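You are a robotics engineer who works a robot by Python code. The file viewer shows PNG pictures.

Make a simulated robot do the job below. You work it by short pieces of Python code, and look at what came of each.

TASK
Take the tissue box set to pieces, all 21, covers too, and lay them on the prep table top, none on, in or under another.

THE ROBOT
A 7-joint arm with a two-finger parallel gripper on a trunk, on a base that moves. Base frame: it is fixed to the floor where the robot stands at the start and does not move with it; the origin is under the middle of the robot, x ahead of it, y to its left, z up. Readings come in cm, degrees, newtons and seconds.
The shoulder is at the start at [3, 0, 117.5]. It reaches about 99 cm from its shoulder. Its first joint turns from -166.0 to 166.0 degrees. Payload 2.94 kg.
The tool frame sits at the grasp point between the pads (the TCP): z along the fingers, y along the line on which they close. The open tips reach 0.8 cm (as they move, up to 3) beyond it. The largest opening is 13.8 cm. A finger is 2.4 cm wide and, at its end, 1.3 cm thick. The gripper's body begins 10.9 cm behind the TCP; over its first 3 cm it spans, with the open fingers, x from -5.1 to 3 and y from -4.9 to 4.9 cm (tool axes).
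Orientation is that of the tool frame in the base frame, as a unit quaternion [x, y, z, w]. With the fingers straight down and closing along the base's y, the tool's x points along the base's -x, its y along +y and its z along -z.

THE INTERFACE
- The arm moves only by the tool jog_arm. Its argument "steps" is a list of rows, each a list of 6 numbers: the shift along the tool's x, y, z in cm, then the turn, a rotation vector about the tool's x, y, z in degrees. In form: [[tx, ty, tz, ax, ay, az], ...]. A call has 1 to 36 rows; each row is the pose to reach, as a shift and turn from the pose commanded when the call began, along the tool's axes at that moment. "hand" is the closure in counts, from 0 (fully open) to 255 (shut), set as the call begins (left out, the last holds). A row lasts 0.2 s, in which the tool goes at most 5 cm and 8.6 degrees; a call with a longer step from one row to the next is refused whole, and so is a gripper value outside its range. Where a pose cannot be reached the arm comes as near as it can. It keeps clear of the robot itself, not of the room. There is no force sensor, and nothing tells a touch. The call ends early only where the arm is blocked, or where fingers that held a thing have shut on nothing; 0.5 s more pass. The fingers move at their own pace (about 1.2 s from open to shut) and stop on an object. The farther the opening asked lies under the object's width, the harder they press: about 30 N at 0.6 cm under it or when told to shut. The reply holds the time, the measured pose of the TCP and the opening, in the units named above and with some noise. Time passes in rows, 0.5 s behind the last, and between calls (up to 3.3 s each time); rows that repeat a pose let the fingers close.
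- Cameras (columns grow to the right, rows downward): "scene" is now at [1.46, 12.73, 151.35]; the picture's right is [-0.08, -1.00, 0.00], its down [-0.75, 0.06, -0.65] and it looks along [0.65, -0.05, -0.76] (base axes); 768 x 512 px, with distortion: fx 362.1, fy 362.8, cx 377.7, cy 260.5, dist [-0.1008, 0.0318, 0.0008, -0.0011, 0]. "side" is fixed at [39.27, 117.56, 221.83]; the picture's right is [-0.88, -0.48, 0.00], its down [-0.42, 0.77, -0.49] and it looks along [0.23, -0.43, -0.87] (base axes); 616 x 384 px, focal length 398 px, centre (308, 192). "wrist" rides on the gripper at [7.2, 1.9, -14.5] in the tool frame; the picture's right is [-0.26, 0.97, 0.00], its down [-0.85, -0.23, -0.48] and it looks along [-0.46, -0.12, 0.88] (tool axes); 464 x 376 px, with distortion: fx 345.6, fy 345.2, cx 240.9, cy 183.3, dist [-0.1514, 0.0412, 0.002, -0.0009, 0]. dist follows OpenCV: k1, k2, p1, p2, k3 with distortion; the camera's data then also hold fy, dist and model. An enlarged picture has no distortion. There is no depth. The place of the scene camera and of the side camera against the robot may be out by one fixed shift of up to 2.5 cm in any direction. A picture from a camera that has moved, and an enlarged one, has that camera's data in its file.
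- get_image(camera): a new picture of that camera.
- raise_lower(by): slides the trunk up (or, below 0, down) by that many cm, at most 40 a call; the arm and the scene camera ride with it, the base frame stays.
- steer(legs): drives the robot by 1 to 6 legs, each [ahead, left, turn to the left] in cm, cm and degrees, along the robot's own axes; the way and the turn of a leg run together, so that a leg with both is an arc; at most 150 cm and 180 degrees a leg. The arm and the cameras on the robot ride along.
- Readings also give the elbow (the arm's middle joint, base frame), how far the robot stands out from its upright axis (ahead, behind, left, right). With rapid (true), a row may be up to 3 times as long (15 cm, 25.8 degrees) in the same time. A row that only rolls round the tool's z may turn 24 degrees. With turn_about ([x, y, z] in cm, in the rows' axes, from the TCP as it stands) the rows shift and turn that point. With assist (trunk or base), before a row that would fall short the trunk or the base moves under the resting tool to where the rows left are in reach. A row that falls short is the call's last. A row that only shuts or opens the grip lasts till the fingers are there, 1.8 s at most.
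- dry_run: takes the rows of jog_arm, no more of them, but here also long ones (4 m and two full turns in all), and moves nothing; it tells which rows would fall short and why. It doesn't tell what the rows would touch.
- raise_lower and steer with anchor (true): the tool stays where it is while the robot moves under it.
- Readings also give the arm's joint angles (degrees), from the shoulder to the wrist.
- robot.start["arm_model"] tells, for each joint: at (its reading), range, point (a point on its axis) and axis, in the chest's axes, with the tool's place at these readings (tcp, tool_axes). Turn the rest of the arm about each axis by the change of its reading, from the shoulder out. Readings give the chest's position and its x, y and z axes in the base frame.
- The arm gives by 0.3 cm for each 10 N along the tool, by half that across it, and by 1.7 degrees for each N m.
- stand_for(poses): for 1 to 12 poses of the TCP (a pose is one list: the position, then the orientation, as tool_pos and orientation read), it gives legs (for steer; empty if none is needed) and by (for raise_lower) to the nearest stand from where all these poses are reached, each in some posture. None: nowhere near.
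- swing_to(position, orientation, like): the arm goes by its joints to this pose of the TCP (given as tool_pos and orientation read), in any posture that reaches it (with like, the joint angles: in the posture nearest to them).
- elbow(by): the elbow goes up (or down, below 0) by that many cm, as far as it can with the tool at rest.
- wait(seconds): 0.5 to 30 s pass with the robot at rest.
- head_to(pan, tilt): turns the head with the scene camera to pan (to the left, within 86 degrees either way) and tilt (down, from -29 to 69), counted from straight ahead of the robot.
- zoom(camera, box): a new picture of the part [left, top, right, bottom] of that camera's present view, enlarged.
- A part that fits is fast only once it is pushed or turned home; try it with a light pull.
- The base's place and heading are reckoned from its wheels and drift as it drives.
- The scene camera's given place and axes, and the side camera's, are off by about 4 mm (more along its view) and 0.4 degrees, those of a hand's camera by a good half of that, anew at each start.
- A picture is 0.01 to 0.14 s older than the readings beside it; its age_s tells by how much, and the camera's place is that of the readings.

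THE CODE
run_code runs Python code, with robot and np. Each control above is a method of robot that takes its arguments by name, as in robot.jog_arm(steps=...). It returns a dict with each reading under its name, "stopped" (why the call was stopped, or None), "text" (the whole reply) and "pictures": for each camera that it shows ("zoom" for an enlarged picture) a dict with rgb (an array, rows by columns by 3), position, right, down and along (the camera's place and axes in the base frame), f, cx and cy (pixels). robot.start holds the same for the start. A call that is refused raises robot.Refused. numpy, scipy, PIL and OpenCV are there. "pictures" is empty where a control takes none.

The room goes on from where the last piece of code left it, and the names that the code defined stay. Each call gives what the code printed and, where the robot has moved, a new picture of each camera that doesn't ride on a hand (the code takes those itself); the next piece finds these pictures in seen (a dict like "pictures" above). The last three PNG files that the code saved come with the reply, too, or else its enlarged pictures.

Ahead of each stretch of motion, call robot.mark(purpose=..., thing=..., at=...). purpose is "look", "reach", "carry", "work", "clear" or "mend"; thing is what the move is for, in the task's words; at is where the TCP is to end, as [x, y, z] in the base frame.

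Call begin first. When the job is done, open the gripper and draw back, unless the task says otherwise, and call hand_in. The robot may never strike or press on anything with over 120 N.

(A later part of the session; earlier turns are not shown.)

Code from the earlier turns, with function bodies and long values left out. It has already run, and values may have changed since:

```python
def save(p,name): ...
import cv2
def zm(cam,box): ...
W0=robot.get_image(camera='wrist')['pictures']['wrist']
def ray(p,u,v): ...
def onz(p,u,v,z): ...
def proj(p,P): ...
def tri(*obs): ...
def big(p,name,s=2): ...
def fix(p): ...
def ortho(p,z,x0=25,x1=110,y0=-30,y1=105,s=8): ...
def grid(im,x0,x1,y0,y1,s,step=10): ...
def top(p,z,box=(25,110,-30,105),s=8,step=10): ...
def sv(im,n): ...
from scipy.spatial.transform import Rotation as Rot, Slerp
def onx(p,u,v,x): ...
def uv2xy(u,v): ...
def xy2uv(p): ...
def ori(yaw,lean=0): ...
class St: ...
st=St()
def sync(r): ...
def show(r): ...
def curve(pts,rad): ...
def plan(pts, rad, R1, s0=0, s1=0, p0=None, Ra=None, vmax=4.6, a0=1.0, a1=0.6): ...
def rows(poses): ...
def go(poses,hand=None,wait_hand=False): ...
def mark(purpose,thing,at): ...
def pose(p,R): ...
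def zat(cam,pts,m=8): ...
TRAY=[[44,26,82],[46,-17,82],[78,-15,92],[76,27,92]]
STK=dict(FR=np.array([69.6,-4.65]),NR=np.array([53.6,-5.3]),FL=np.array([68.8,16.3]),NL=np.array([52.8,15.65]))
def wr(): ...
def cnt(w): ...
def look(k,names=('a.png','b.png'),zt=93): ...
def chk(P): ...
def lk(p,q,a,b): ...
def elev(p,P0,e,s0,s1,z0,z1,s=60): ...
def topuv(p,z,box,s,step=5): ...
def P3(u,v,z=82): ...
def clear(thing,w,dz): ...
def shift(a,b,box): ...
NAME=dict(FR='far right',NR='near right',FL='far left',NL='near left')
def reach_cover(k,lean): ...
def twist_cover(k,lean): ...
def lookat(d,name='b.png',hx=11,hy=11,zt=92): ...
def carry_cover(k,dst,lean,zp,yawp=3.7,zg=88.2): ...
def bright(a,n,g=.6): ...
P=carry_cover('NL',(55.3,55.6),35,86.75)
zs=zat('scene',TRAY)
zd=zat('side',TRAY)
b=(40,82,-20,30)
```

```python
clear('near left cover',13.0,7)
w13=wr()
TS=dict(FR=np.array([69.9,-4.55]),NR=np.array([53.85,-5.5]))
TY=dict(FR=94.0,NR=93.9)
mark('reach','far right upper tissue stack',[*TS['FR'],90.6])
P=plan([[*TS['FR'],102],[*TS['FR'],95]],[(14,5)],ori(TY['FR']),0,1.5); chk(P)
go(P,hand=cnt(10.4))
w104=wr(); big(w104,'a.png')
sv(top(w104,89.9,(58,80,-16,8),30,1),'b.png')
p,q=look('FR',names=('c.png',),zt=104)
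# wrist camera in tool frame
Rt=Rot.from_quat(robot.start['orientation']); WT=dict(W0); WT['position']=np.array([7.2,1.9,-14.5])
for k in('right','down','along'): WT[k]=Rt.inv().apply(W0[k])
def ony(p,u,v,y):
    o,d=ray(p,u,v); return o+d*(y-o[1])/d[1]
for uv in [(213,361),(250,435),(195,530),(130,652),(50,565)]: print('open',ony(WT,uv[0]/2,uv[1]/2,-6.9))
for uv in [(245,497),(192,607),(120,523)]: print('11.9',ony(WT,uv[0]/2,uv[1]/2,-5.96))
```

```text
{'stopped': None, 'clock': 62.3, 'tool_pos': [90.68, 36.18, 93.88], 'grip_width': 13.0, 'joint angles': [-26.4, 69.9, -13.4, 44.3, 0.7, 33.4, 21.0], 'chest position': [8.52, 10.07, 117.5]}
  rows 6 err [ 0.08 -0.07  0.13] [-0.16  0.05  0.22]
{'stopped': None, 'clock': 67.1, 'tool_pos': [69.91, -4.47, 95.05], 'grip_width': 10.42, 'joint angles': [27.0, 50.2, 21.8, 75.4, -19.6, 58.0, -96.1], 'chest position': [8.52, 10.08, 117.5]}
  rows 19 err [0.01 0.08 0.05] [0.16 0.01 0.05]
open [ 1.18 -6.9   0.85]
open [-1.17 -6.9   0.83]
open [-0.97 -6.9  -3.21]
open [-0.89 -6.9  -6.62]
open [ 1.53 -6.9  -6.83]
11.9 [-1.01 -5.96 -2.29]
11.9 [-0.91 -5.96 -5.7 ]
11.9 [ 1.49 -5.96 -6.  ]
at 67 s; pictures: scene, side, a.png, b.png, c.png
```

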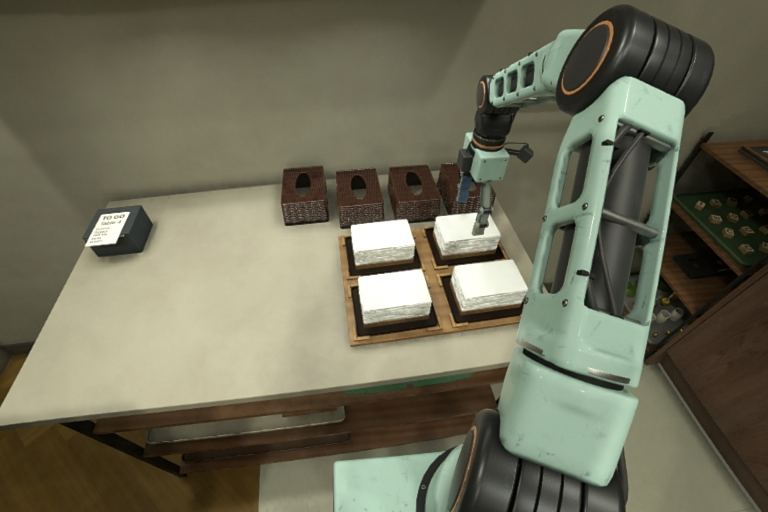

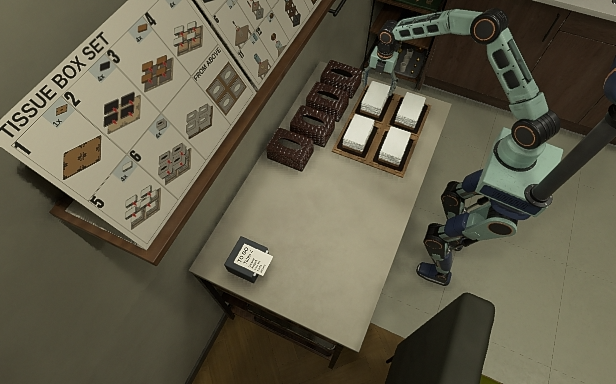

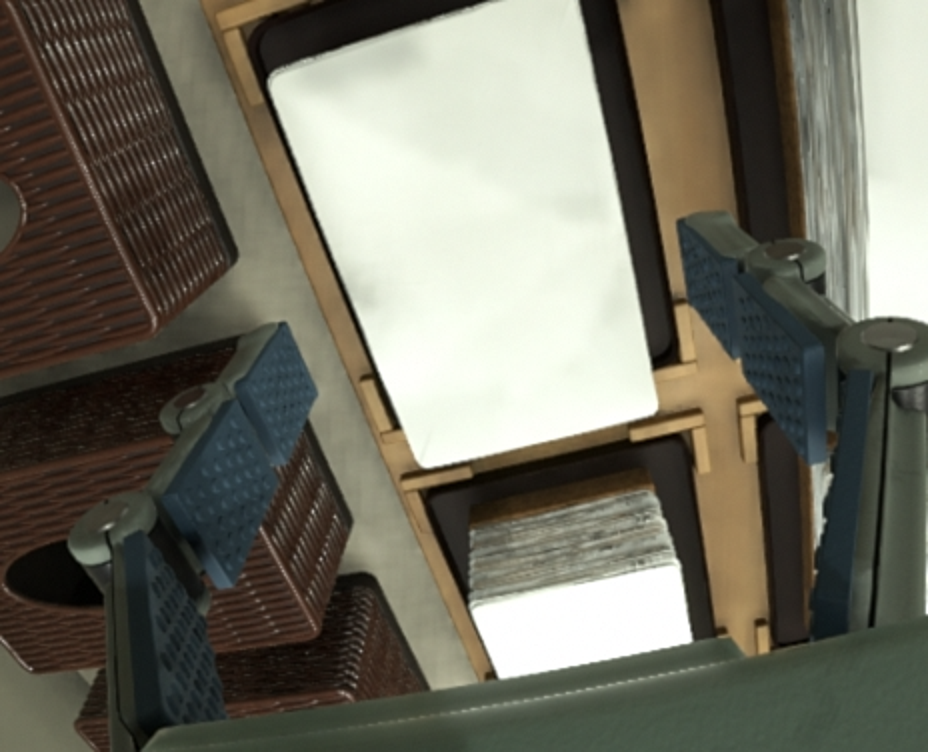

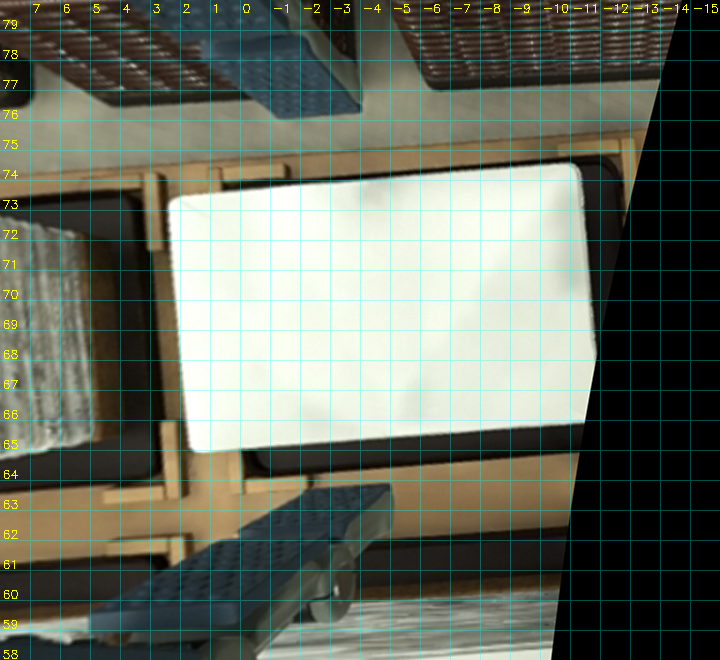

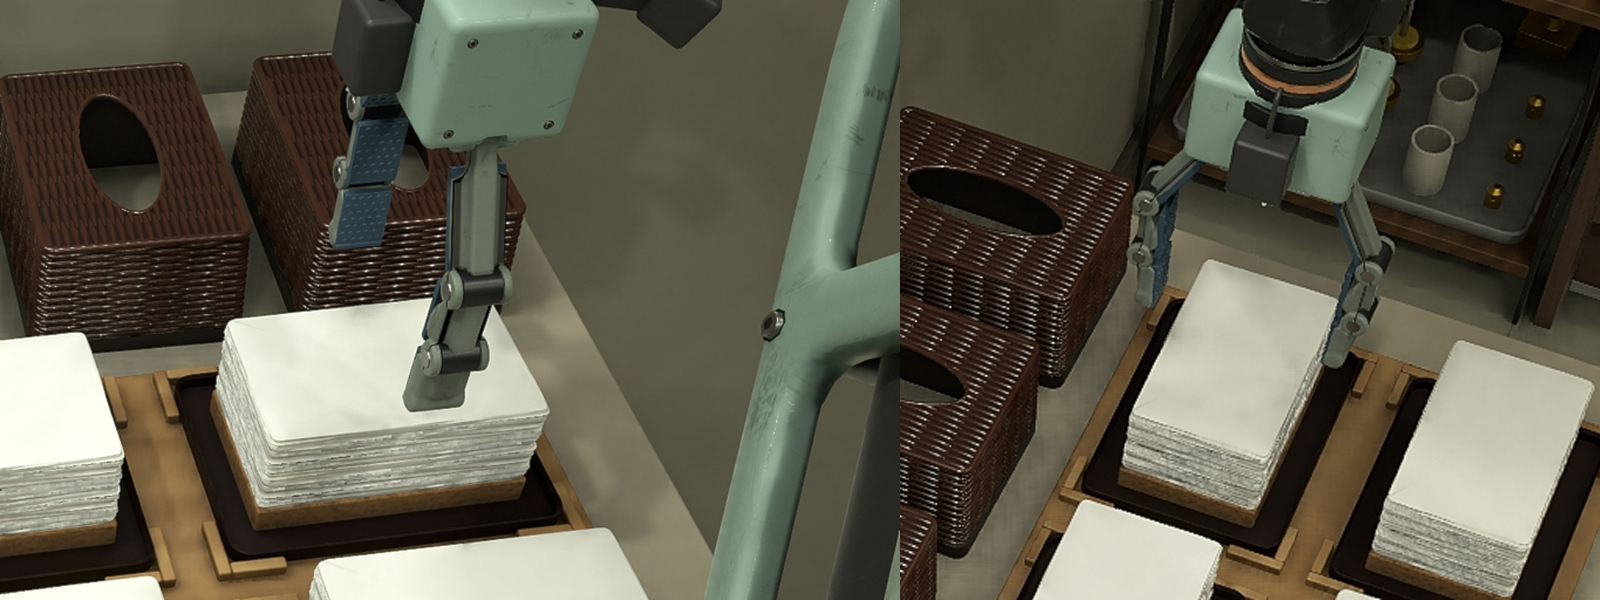

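```python
for uv in [(286,322),(318,393),(277,478),(227,590)]: print('10.4',ony(WT,uv[0]/2,uv[1]/2,-5.21))
for uv in [(678,222),(684,283)]: print('10.4r',ony(WT,uv[0]/2,uv[1]/2,5.21))
f=768/900
for n,a,b in [('tis FL',(420,467),(226,320)),('tis NL',(657,413),(271,441)),('tis FR',(270,75),(494,292)),('bracket NL',(696,372),(218,568)),('bracket FL',(384,441),(153,372))]:
    print(n,tri((w104,a[0]/2,a[1]/2),(p,b[0]*f,b[1]*f)))
def find_white(p,z,c,s=20,thr=None):
    box=(c[0]-7.5,c[0]+7.5,c[1]-10,c[1]+10); im=ortho(p,z,*box,s); return grid(im,*box,s,1)
zs=zat('scene',TRAY)
b=(44,78,-15,26)
sv(top(zs,89.8,b,30,1),'a.png')
pz=zat('scene',[[44,25,82],[49,5,90]],1)
e=np.array([np.sin(np.radians(4)),-np.cos(np.radians(4))])
sv(elev(pz,[48.0,14.9],e,-10,10,81,91),'b.png')
```

```text
10.4 [ 1.18 -5.21  2.26]
10.4 [-1.16 -5.21  2.31]
10.4 [-0.93 -5.21 -1.93]
10.4 [-0.8  -5.21 -5.52]
10.4r [1.47 5.21 1.41]
10.4r [-0.32  5.21  1.8 ]
tis FL (array([73.55,  2.6 , 89.76]), [0.18, 0.18])
tis NL (array([65.03,  1.98, 89.74]), [0.21, 0.21])
tis FR (array([ 74.31, -11.24,  90.19]), [0.0, 0.0])
bracket NL (array([62.2 ,  4.27, 83.87]), [0.28, 0.28])
bracket FL (array([76.41,  5.29, 83.57]), [0.21, 0.21])
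at 67 s; pictures: a.png, b.png
```

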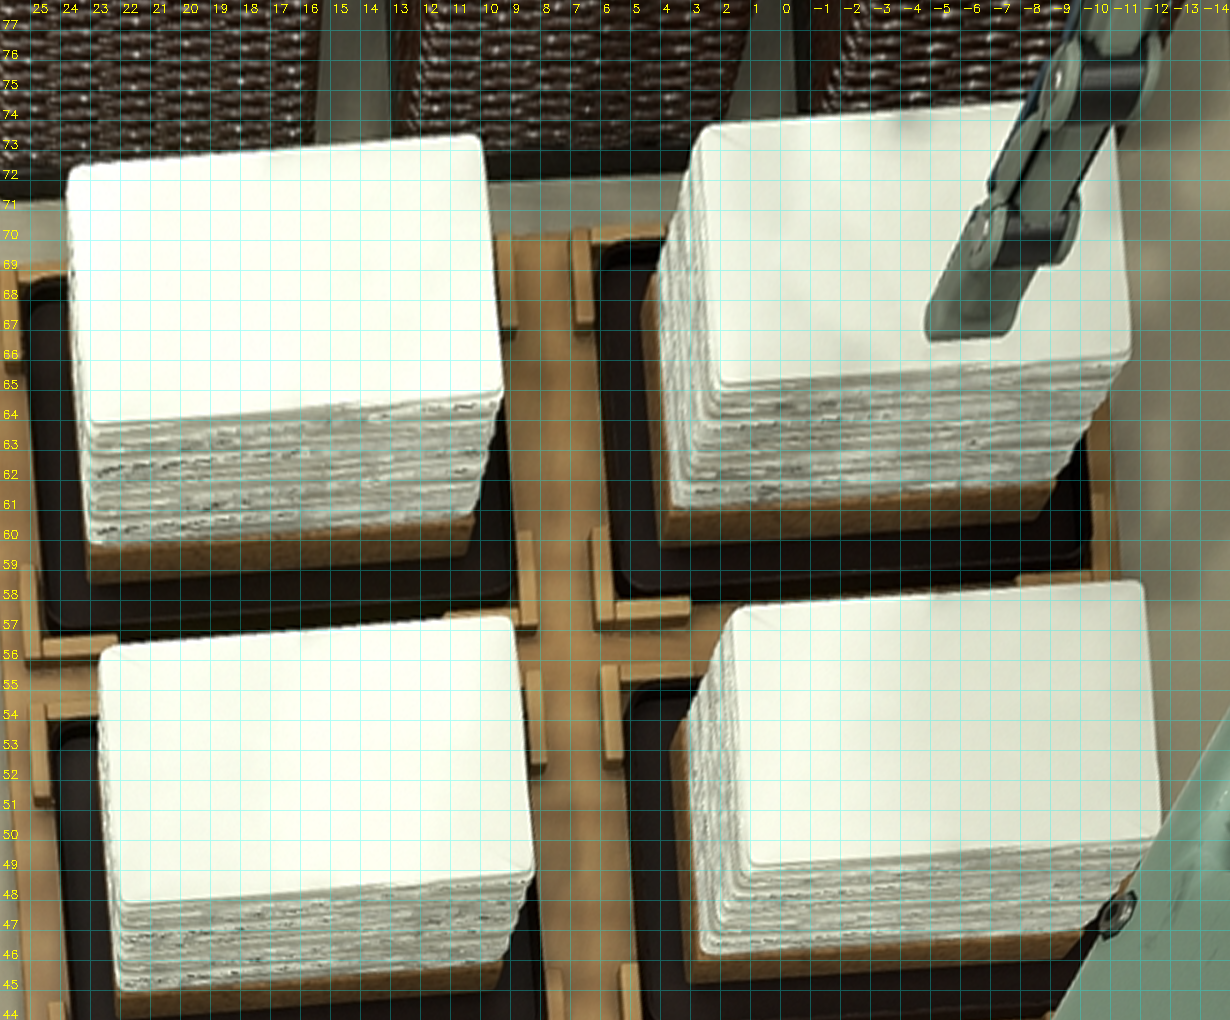

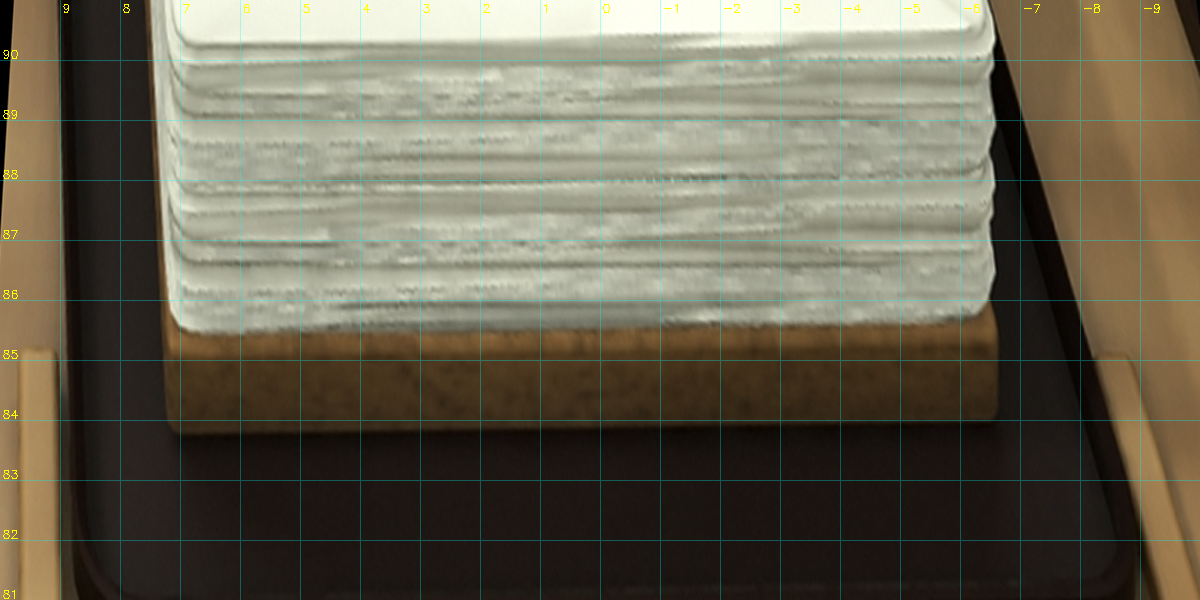

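```python
TZ=81.85
TS=dict(FR=np.array([69.8,-4.7]),NR=np.array([53.8,-5.85]),FL=np.array([68.6,16.25]),NL=np.array([52.6,15.15]))
TY=dict(FR=94.3,NR=93.9,FL=94.4,NL=94.2)
def ext(w): return 3.0-6.55+np.sqrt(6.55**2-(w/2-2.0)**2)
LAY={3:(87.4,2.4,'upper tissue stack'),2:(85.0,2.4,'lower tissue stack'),1:(83.35,1.65,'block'),0:(83.05,1.0,'base')}
# obstacles: name -> (xy, yaw of short axis, half short, half long, top z)
OB={}
for i,(u,v) in enumerate([(51,10),(51.5,25.2),(52,40.4),(55.3,55.6)]): OB['cover%d'%i]=(uv2xy(u,v),93.7,6.1,8.3,TZ+7.4)
OB['printer']=(uv2xy(48,105.2),3.7,5.8,6.1,TZ+7.5)
OB['tray']=(np.array([61.2,5.2]),3.7,15.7,20.7,TZ+1.2)
for k in TS:
    for l,(zb,h,n) in LAY.items(): OB[k+str(l)]=(TS[k],TY[k]-90,*((6.4,8.7) if l==0 else (4.35,6.9)),zb+h)
def dist_ob(pts,o):
    c,yw,a,b,zt=o; q=Rot.from_euler('z',-yw,degrees=True).apply(pts-[*c,0])
    d=np.stack([abs(q[:,0])-a,abs(q[:,1])-b,q[:,2]-zt],1)
    return np.min(np.linalg.norm(np.maximum(d,0),axis=1)+np.minimum(d.max(1),0))
def hand_pts(w):
    e=ext(w); L=[]
    for s in(-1,1):
        for x in(-1.25,1.25):
            L+=[[x,s*w/2,e],[x,s*(w/2+1.3),e],[x,s*(w/2+2.25),e-3.5],[x,s*(w/2+2.4),e-7.6]]
    L+=[[x,y,-10.9] for x in(-5.1,3) for y in(-4.9,4.9)]+[[9,y,-13.3] for y in(0,3.8)]
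    return np.array(L)
def clearance(P,w,held=None,skip=()):
    pts=hand_pts(w)
    if held is not None: pts=np.vstack([pts,held])
    Q=[(st.p,st.R)]+P; allp=[]
    for (p0,Ra),(p1,Rb) in zip(Q,Q[1:]):
        a,b=Ra.apply(pts)+p0,Rb.apply(pts)+p1
        allp+=[a+(b-a)*t for t in(.25,.5,.75,1)]
    allp=np.vstack(allp); res={n:round(float(dist_ob(allp,o)),2) for n,o in OB.items() if n not in skip}
    res={n:d for n,d in res.items() if d<2.0}; print('  clearance',res,'lowest',round(allp[:,2].min()-TZ,2))
    return res
def held_pts(k,l):
    c,yw,a,b,zt=OB[k+str(l)]; L=[[s*a,t*b,0] for s in(-1,1) for t in np.linspace(-1,1,9)]+[[t*a,s*b,0] for s in(-1,1) for t in np.linspace(-1,1,7)]
    W=Rot.from_euler('z',yw,degrees=True).apply(L)+[*c,LAY[l][0]]; return st.R.inv().apply(W-st.p)
def nm(k,l): return NAME[k]+' '+LAY[l][2]
def carry(k,l,dst,zt,yawp=93.7,lean=0,rad=((4,6),(9,7)),s0=2.5,s1=3.5,dz=0,run=True,via=()):
    off=st.p[2]-LAY[l][0]; d=uv2xy(*dst); c=st.p[:2]; w=12.7 if l==0 else 8.6
    zt=np.broadcast_to(zt,2)
    P=plan([[*c,zt[0]+off],*[[*uv2xy(u,v),z+off] for u,v,z in via],[*d,zt[1]+off],[*d,TZ+off+dz]],list(rad),ori(yawp,lean),s0,s1,a0=.8,a1=.5); chk(P)
    res=clearance(P,w,held_pts(k,l),skip=[k+str(j) for j in range(l+1)])
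    if not run: return
    assert all(v>.35 for n,v in res.items() if not(n=='tray' and l<=1)),res
    mark('carry',nm(k,l),P[-1][0])
    r=go(P,hand=cnt(w-1.2),wait_hand=True)
    o=OB.pop(k+str(l)); OB['put'+k+str(l)]=(d,yawp-90,o[2],o[3],TZ+LAY[l][1]); return r
go(plan([[*TS['FR'],90.6]],[],ori(TY['FR'])))
p,q=look('FR'); big(wr(),'b.png')
carry('FR',3,(38.8,55.7),(93,93),rad=((4,6),(7,7)),run=False)
```

```text
{'stopped': None, 'clock': 68.4, 'tool_pos': [69.84, -4.52, 90.58], 'grip_width': 10.42, 'joint angles': [26.6, 54.0, 20.6, 76.3, -20.7, 53.4, -95.5], 'chest position': [8.52, 10.07, 117.5]}
  rows 5 err [ 0.04  0.18 -0.02] [ 0.16  0.01 -0.25]
  clearance {'cover2': 1.71, 'cover3': 1.65, 'tray': 1.59} lowest 0.0
at 68 s; pictures: scene, side, a.png, b.png
```

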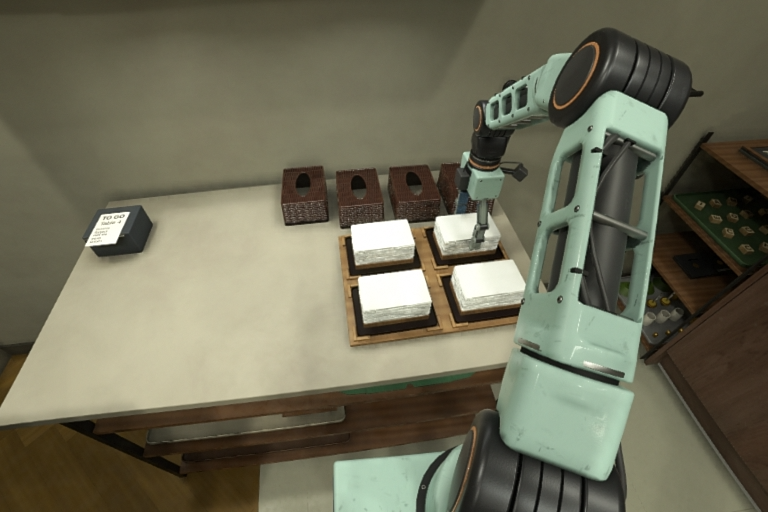

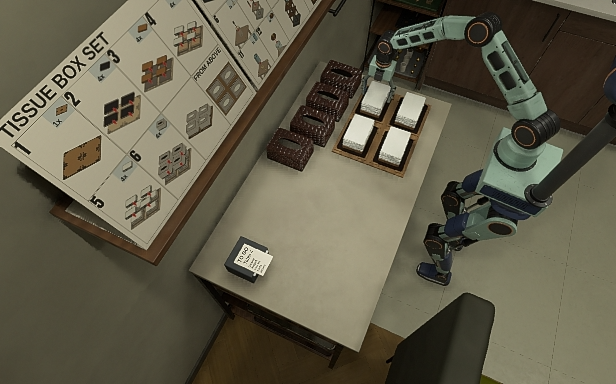

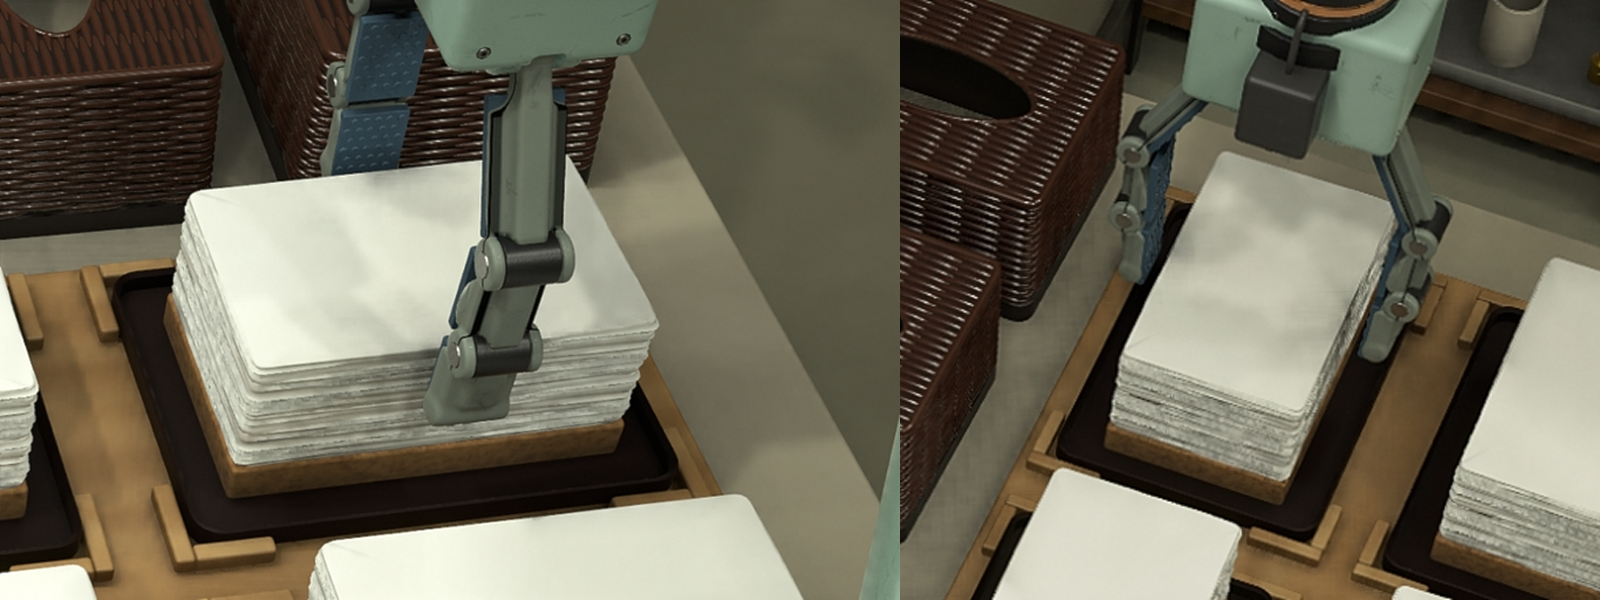

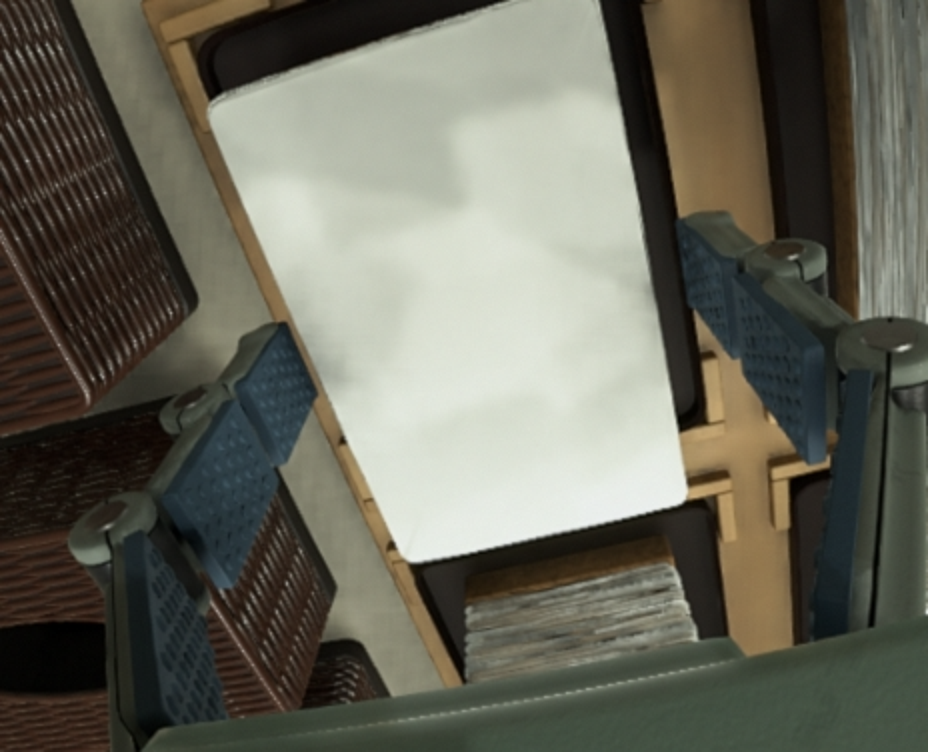

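```python
HP=held_pts('FR',3)
mark('carry',nm('FR',3),[*uv2xy(38.8,55.7),85.05])
go(plan([[*TS['FR'],93]],[],ori(TY['FR']),a0=.8,a1=1.2),hand=cnt(7.4),wait_hand=True)
p,q=look('FR'); big(wr(),'b.png')
```

```text
{'stopped': None, 'clock': 70.1, 'tool_pos': [69.72, -4.58, 92.95], 'grip_width': 8.8, 'joint angles': [27.0, 51.7, 21.2, 76.2, -20.1, 55.7, -95.9], 'chest position': [8.51, 10.08, 117.5]}
  rows 4 err [-0.08  0.12 -0.05] [ 0.    0.   -0.25]
at 70 s; pictures: scene, side, a.png, b.png
```

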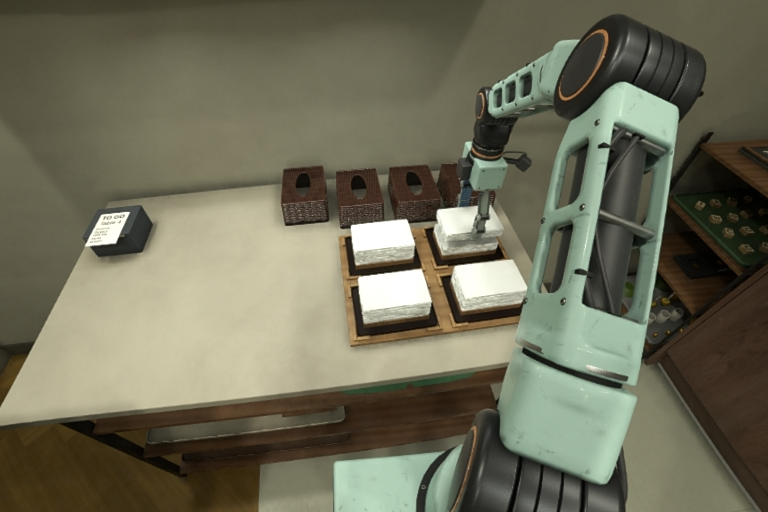

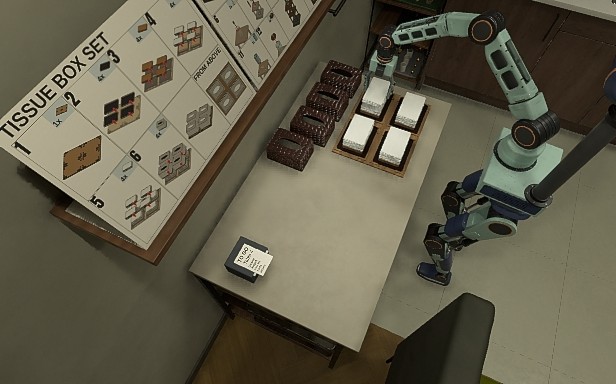

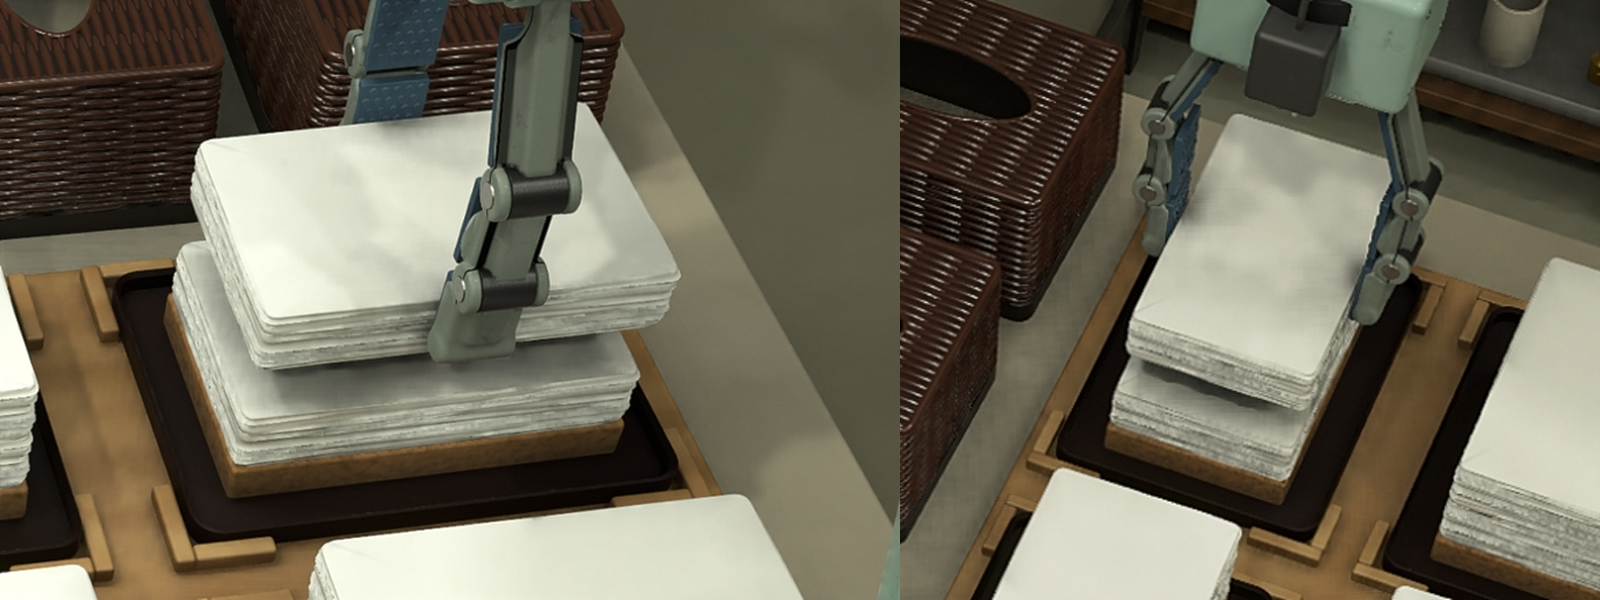

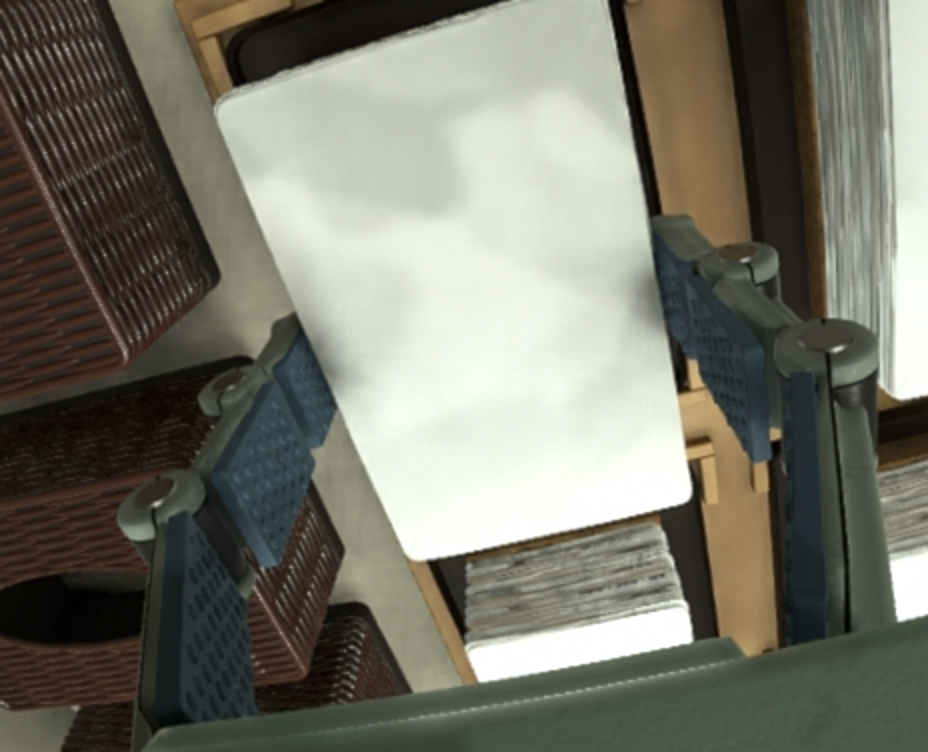

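```python
d=uv2xy(38.8,55.7)
P=plan([[*TS['FR'],96.2],[*d,96.2],[*d,85.05]],[(3,6),(7,7)],ori(93.7),1,3,a0=.9,a1=.5); chk(P)
clearance(P,8.8,HP,skip=['FR3'])
go(P)
o=OB.pop('FR3'); OB['putFR3']=(d,3.7,o[2],o[3],TZ+2.4)
a0,b0=lookat(d); w=wr(); big(w,'a.png')
```

```text
clearance {'cover2': 1.68, 'cover3': 1.55, 'tray': 1.59} lowest 0.0
{'stopped': None, 'clock': 73.9, 'tool_pos': [74.21, 35.4, 85.02], 'grip_width': 8.8, 'joint angles': [-14.1, 72.0, 19.6, 48.1, -21.0, 62.6, -63.1], 'chest position': [8.5, 10.07, 117.51]}
  rows 18 err [ 0.09  0.11 -0.03] [ 0.08  0.08 -0.14]
at 74 s; pictures: scene, side, b.png, a.png
```

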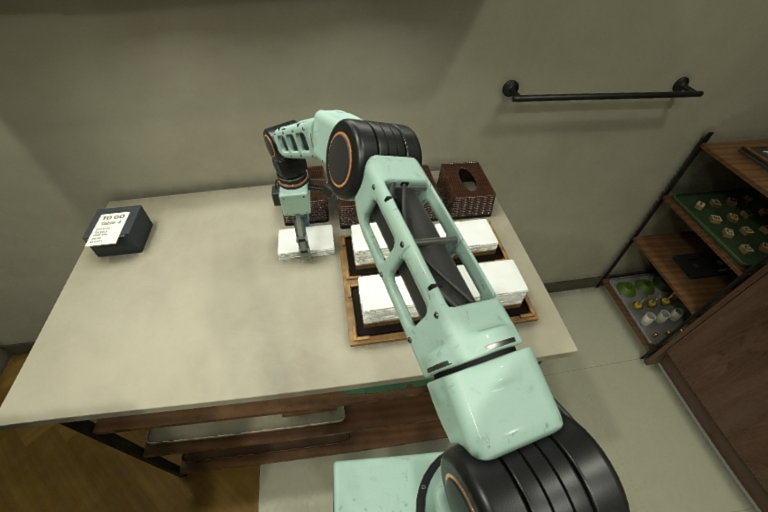

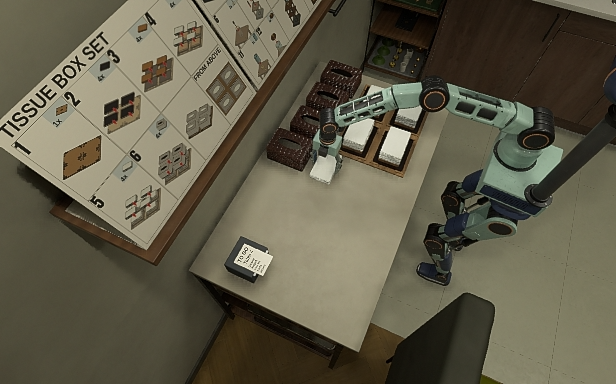

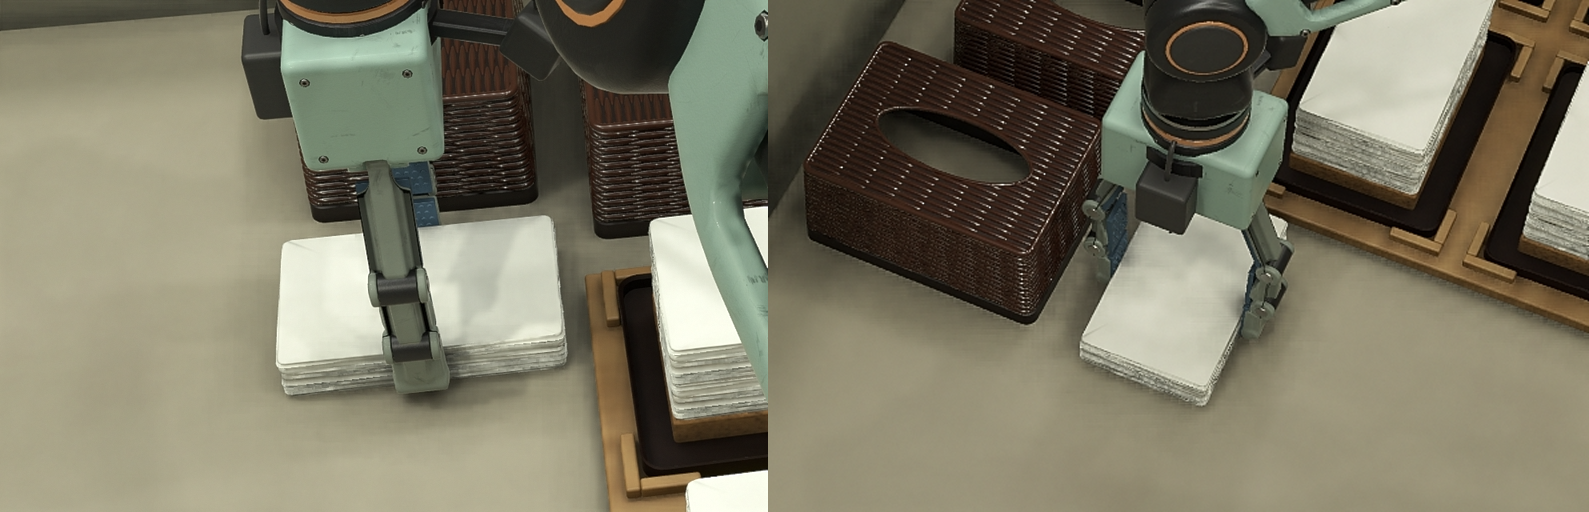

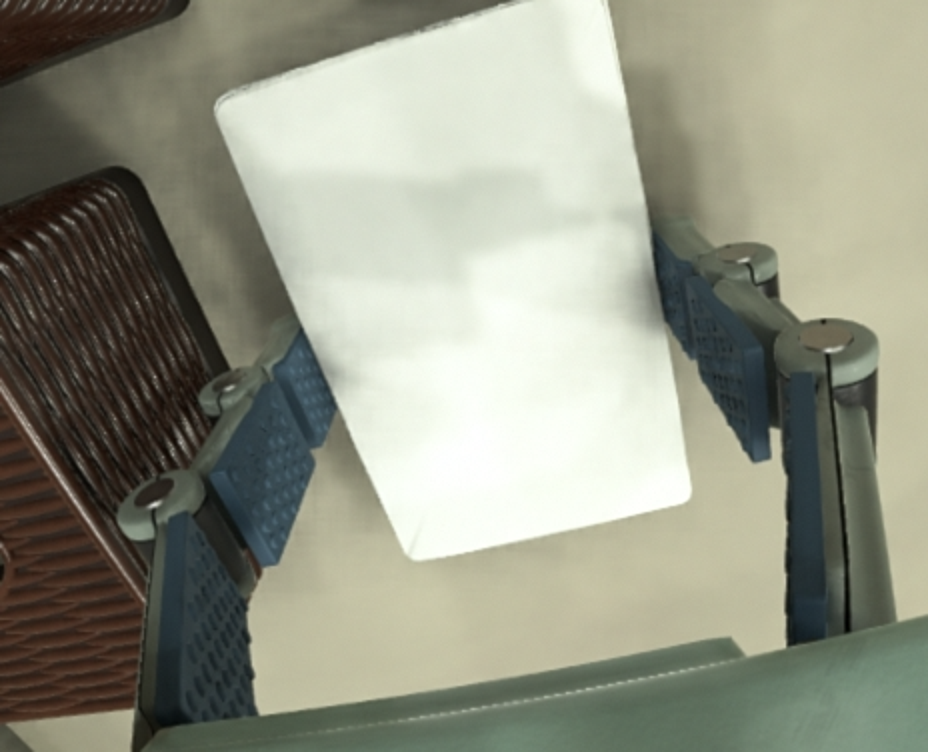

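```python
def reach(k,l,zt,lean=0,rad=((5,7),(8,5)),w=10.4,s0=1,s1=3,off=None,run=True):
    R=ori(TY[k],lean)
    if lean==0: tgt=np.array([*TS[k],LAY[l][0]+(3.2 if off is None else off)])
    else:
        low=R.apply([1.2,0,ext(8.8)]); mid=R.apply([.5,0,ext(8.8)-.7])
        tgt=np.array([*(TS[k]-mid[:2]),LAY[l][0]+.45-low[2]])
    zt=np.broadcast_to(zt,2)
    P=plan([[*st.p[:2],zt[0]],[*tgt[:2],zt[1]],tgt],list(rad),R,s0,s1,a0=1.2,a1=.6); chk(P)
    res=clearance(P,w,skip=[k+str(l)])
    if not run: return
    assert all(v>.1 for v in res.values()),res
    mark('reach',nm(k,l),tgt); return go(P,hand=cnt(w))
clear(nm('FR',3),9.5,4.5)
a1_,b1=lookat(d); print(shift(b0,b1,(230,250,340,310)),shift(a0,a1_,(270,350,370,400)))
reach('FR',2,(95.5,95.5),rad=((5,5),(8,4)))
carry('FR',2,(27.8,55.7),(92.5,92.5),rad=((5,5),(6,7)))
lookat(uv2xy(30,55.7));
```

```text
{'stopped': None, 'clock': 75.6, 'tool_pos': [74.15, 35.44, 89.56], 'grip_width': 9.5, 'joint angles': [-13.9, 67.7, 20.1, 49.1, -20.3, 65.8, -63.2], 'chest position': [8.53, 10.08, 117.5]}
  rows 5 err [0.03 0.15 0.01] [ 0.16  0.01 -0.14]
(array([-1,  0]), 0.9569523334503174) (array([0, 0]), 0.9805243611335754)
  clearance {'cover3': 1.7, 'FR1': 1.34, 'FR0': 1.98} lowest 4.18
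{'stopped': None, 'clock': 79.5, 'tool_pos': [69.77, -4.53, 88.2], 'grip_width': 10.41, 'joint angles': [25.5, 56.0, 18.7, 76.3, -20.1, 50.8, -95.9], 'chest position': [8.52, 10.08, 117.5]}
  rows 17 err [-0.03  0.17  0.  ] [-0.08 -0.08 -0.  ]
  clearance {'tray': 1.59, 'putFR3': 1.05} lowest 0.0
{'stopped': None, 'clock': 84.3, 'tool_pos': [63.09, 34.61, 85.17], 'grip_width': 8.81, 'joint angles': [-13.5, 55.4, 18.1, 84.1, -21.7, 43.9, -53.5], 'chest position': [8.5, 10.07, 117.51]}
  rows 20 err [-0.06  0.03  0.12] [ 0.08 -0.08  0.03]
at 84 s; pictures: scene, side, b.png
```

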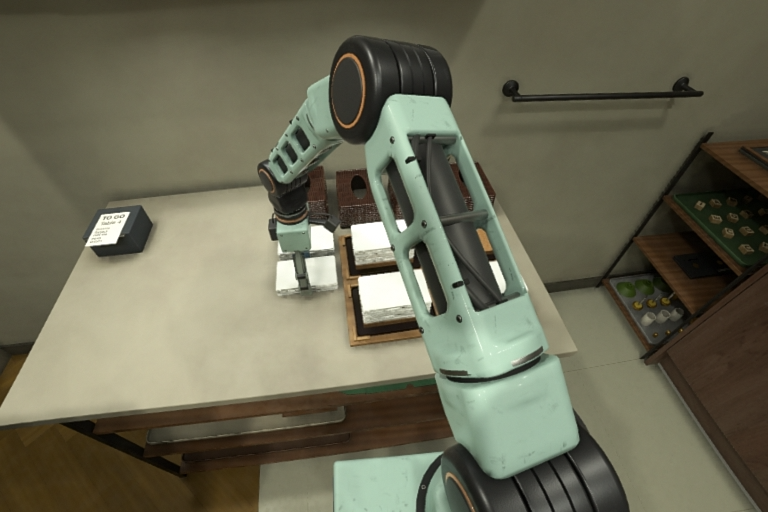

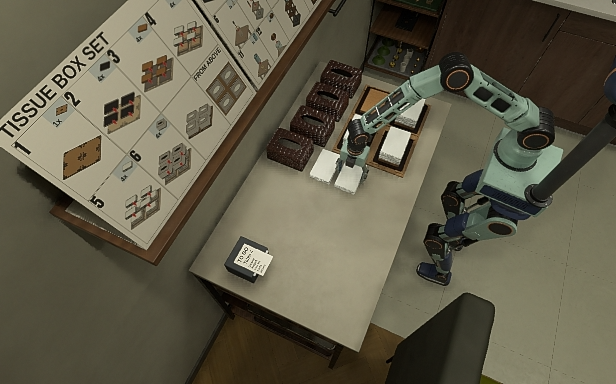

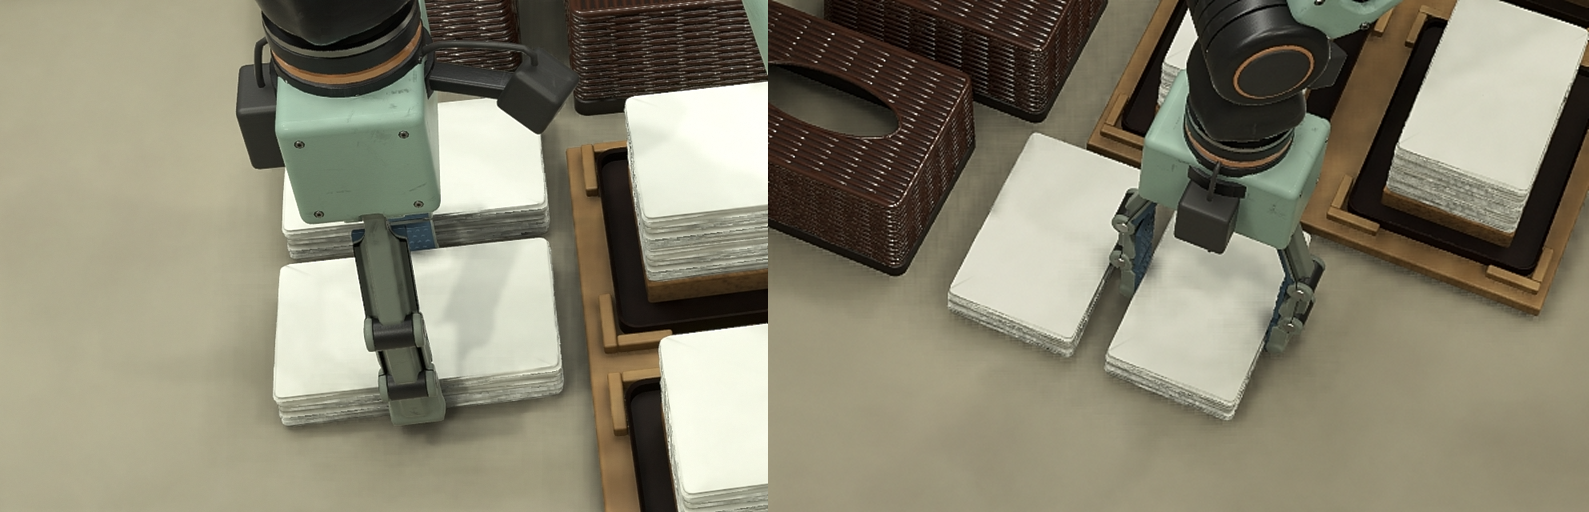

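```python
clear(nm('FR',2),9.35,4.5)
reach('FR',1,(95.5,95.5),rad=((5,5),(8,5)),w=10.2,off=3.15)
p,q=look('FR'); w=wr(); big(w,'b.png'); sv(top(w,85,(60,80,-16,8),30,1),'c.png')
```

```text
{'stopped': None, 'clock': 86.0, 'tool_pos': [63.26, 34.63, 89.47], 'grip_width': 9.38, 'joint angles': [-12.6, 50.8, 19.5, 84.8, -20.4, 47.8, -54.4], 'chest position': [8.52, 10.07, 117.5]}
  rows 5 err [ 0.11  0.05 -0.08] [ 0.17 -0.16  0.03]
  clearance {'tray': 1.23, 'FR0': 0.23} lowest 2.43
{'stopped': None, 'clock': 89.8, 'tool_pos': [69.88, -4.61, 86.61], 'grip_width': 10.17, 'joint angles': [25.1, 57.7, 18.1, 75.9, -20.2, 49.4, -95.9], 'chest position': [8.51, 10.08, 117.5]}
  rows 17 err [0.08 0.09 0.11] [-0.08 -0.08 -0.09]
at 90 s; pictures: scene, side, a.png, b.png, c.png
```

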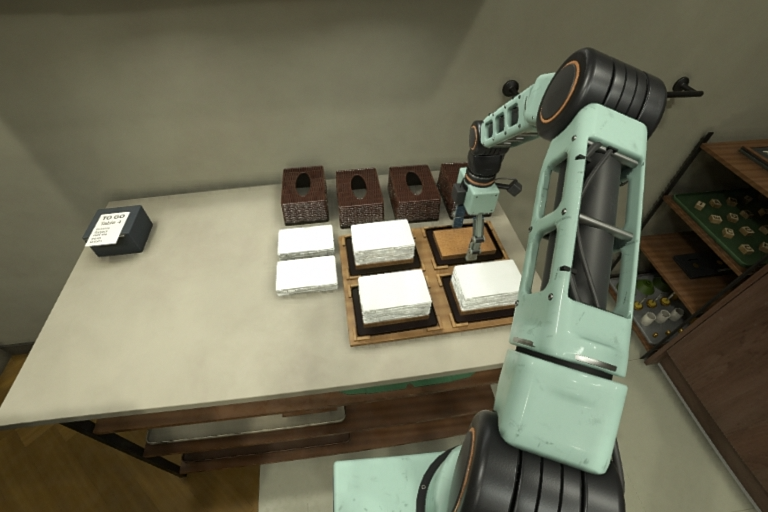

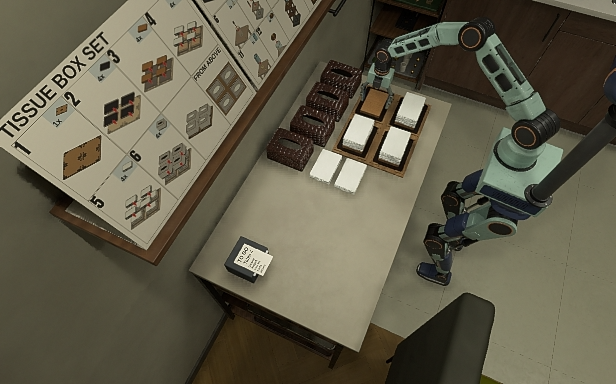

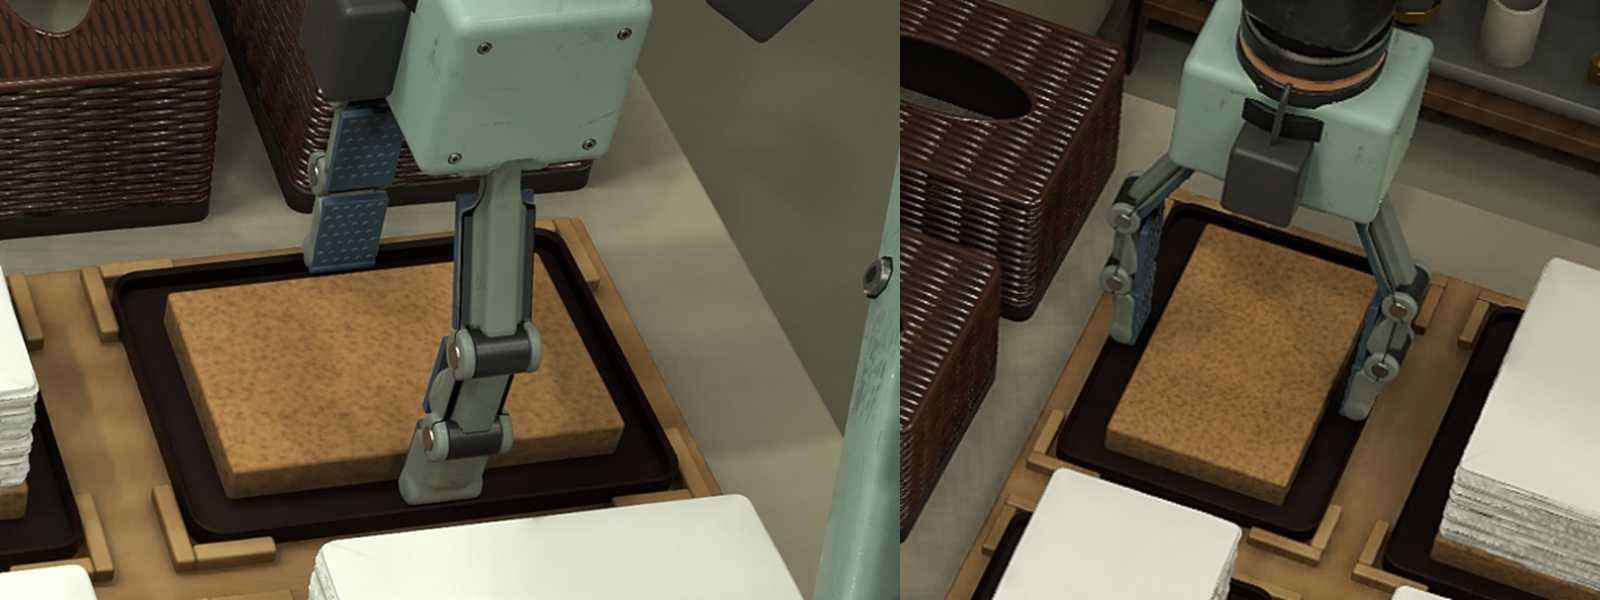

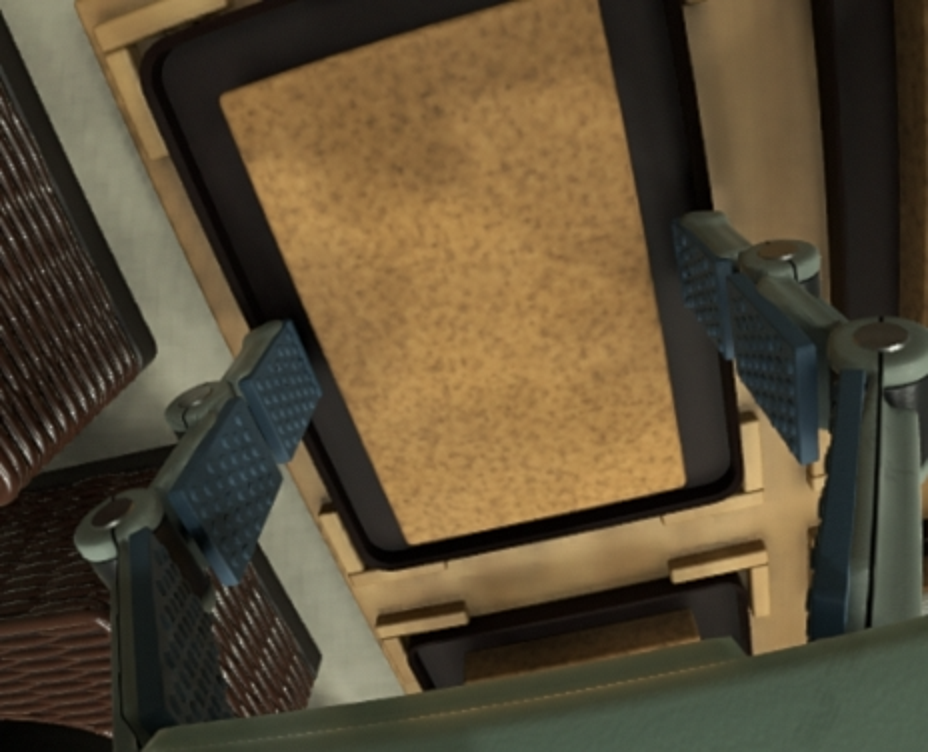

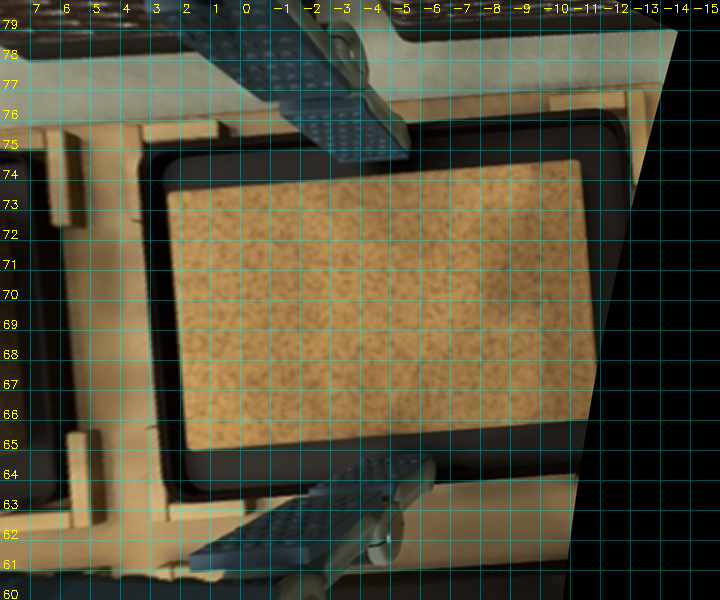

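```python
carry('FR',1,(16.7,55.7),(92.5,92.5),rad=((4.5,5),(6,7)),dz=.05)
lookat(uv2xy(20,55.7)); p,q=look('FR')
```

```text
clearance {'tray': 0.43, 'putFR2': 1.15} lowest 0.05
{'stopped': None, 'clock': 94.9, 'tool_pos': [52.11, 33.82, 85.19], 'grip_width': 8.82, 'joint angles': [-16.9, 44.7, 16.8, 108.1, -23.7, 30.4, -43.9], 'chest position': [8.51, 10.06, 117.51]}
  rows 21 err [ 0.04 -0.04  0.14] [ 0.17 -0.16 -0.05]
at 95 s; pictures: scene, side, b.png, a.png
```

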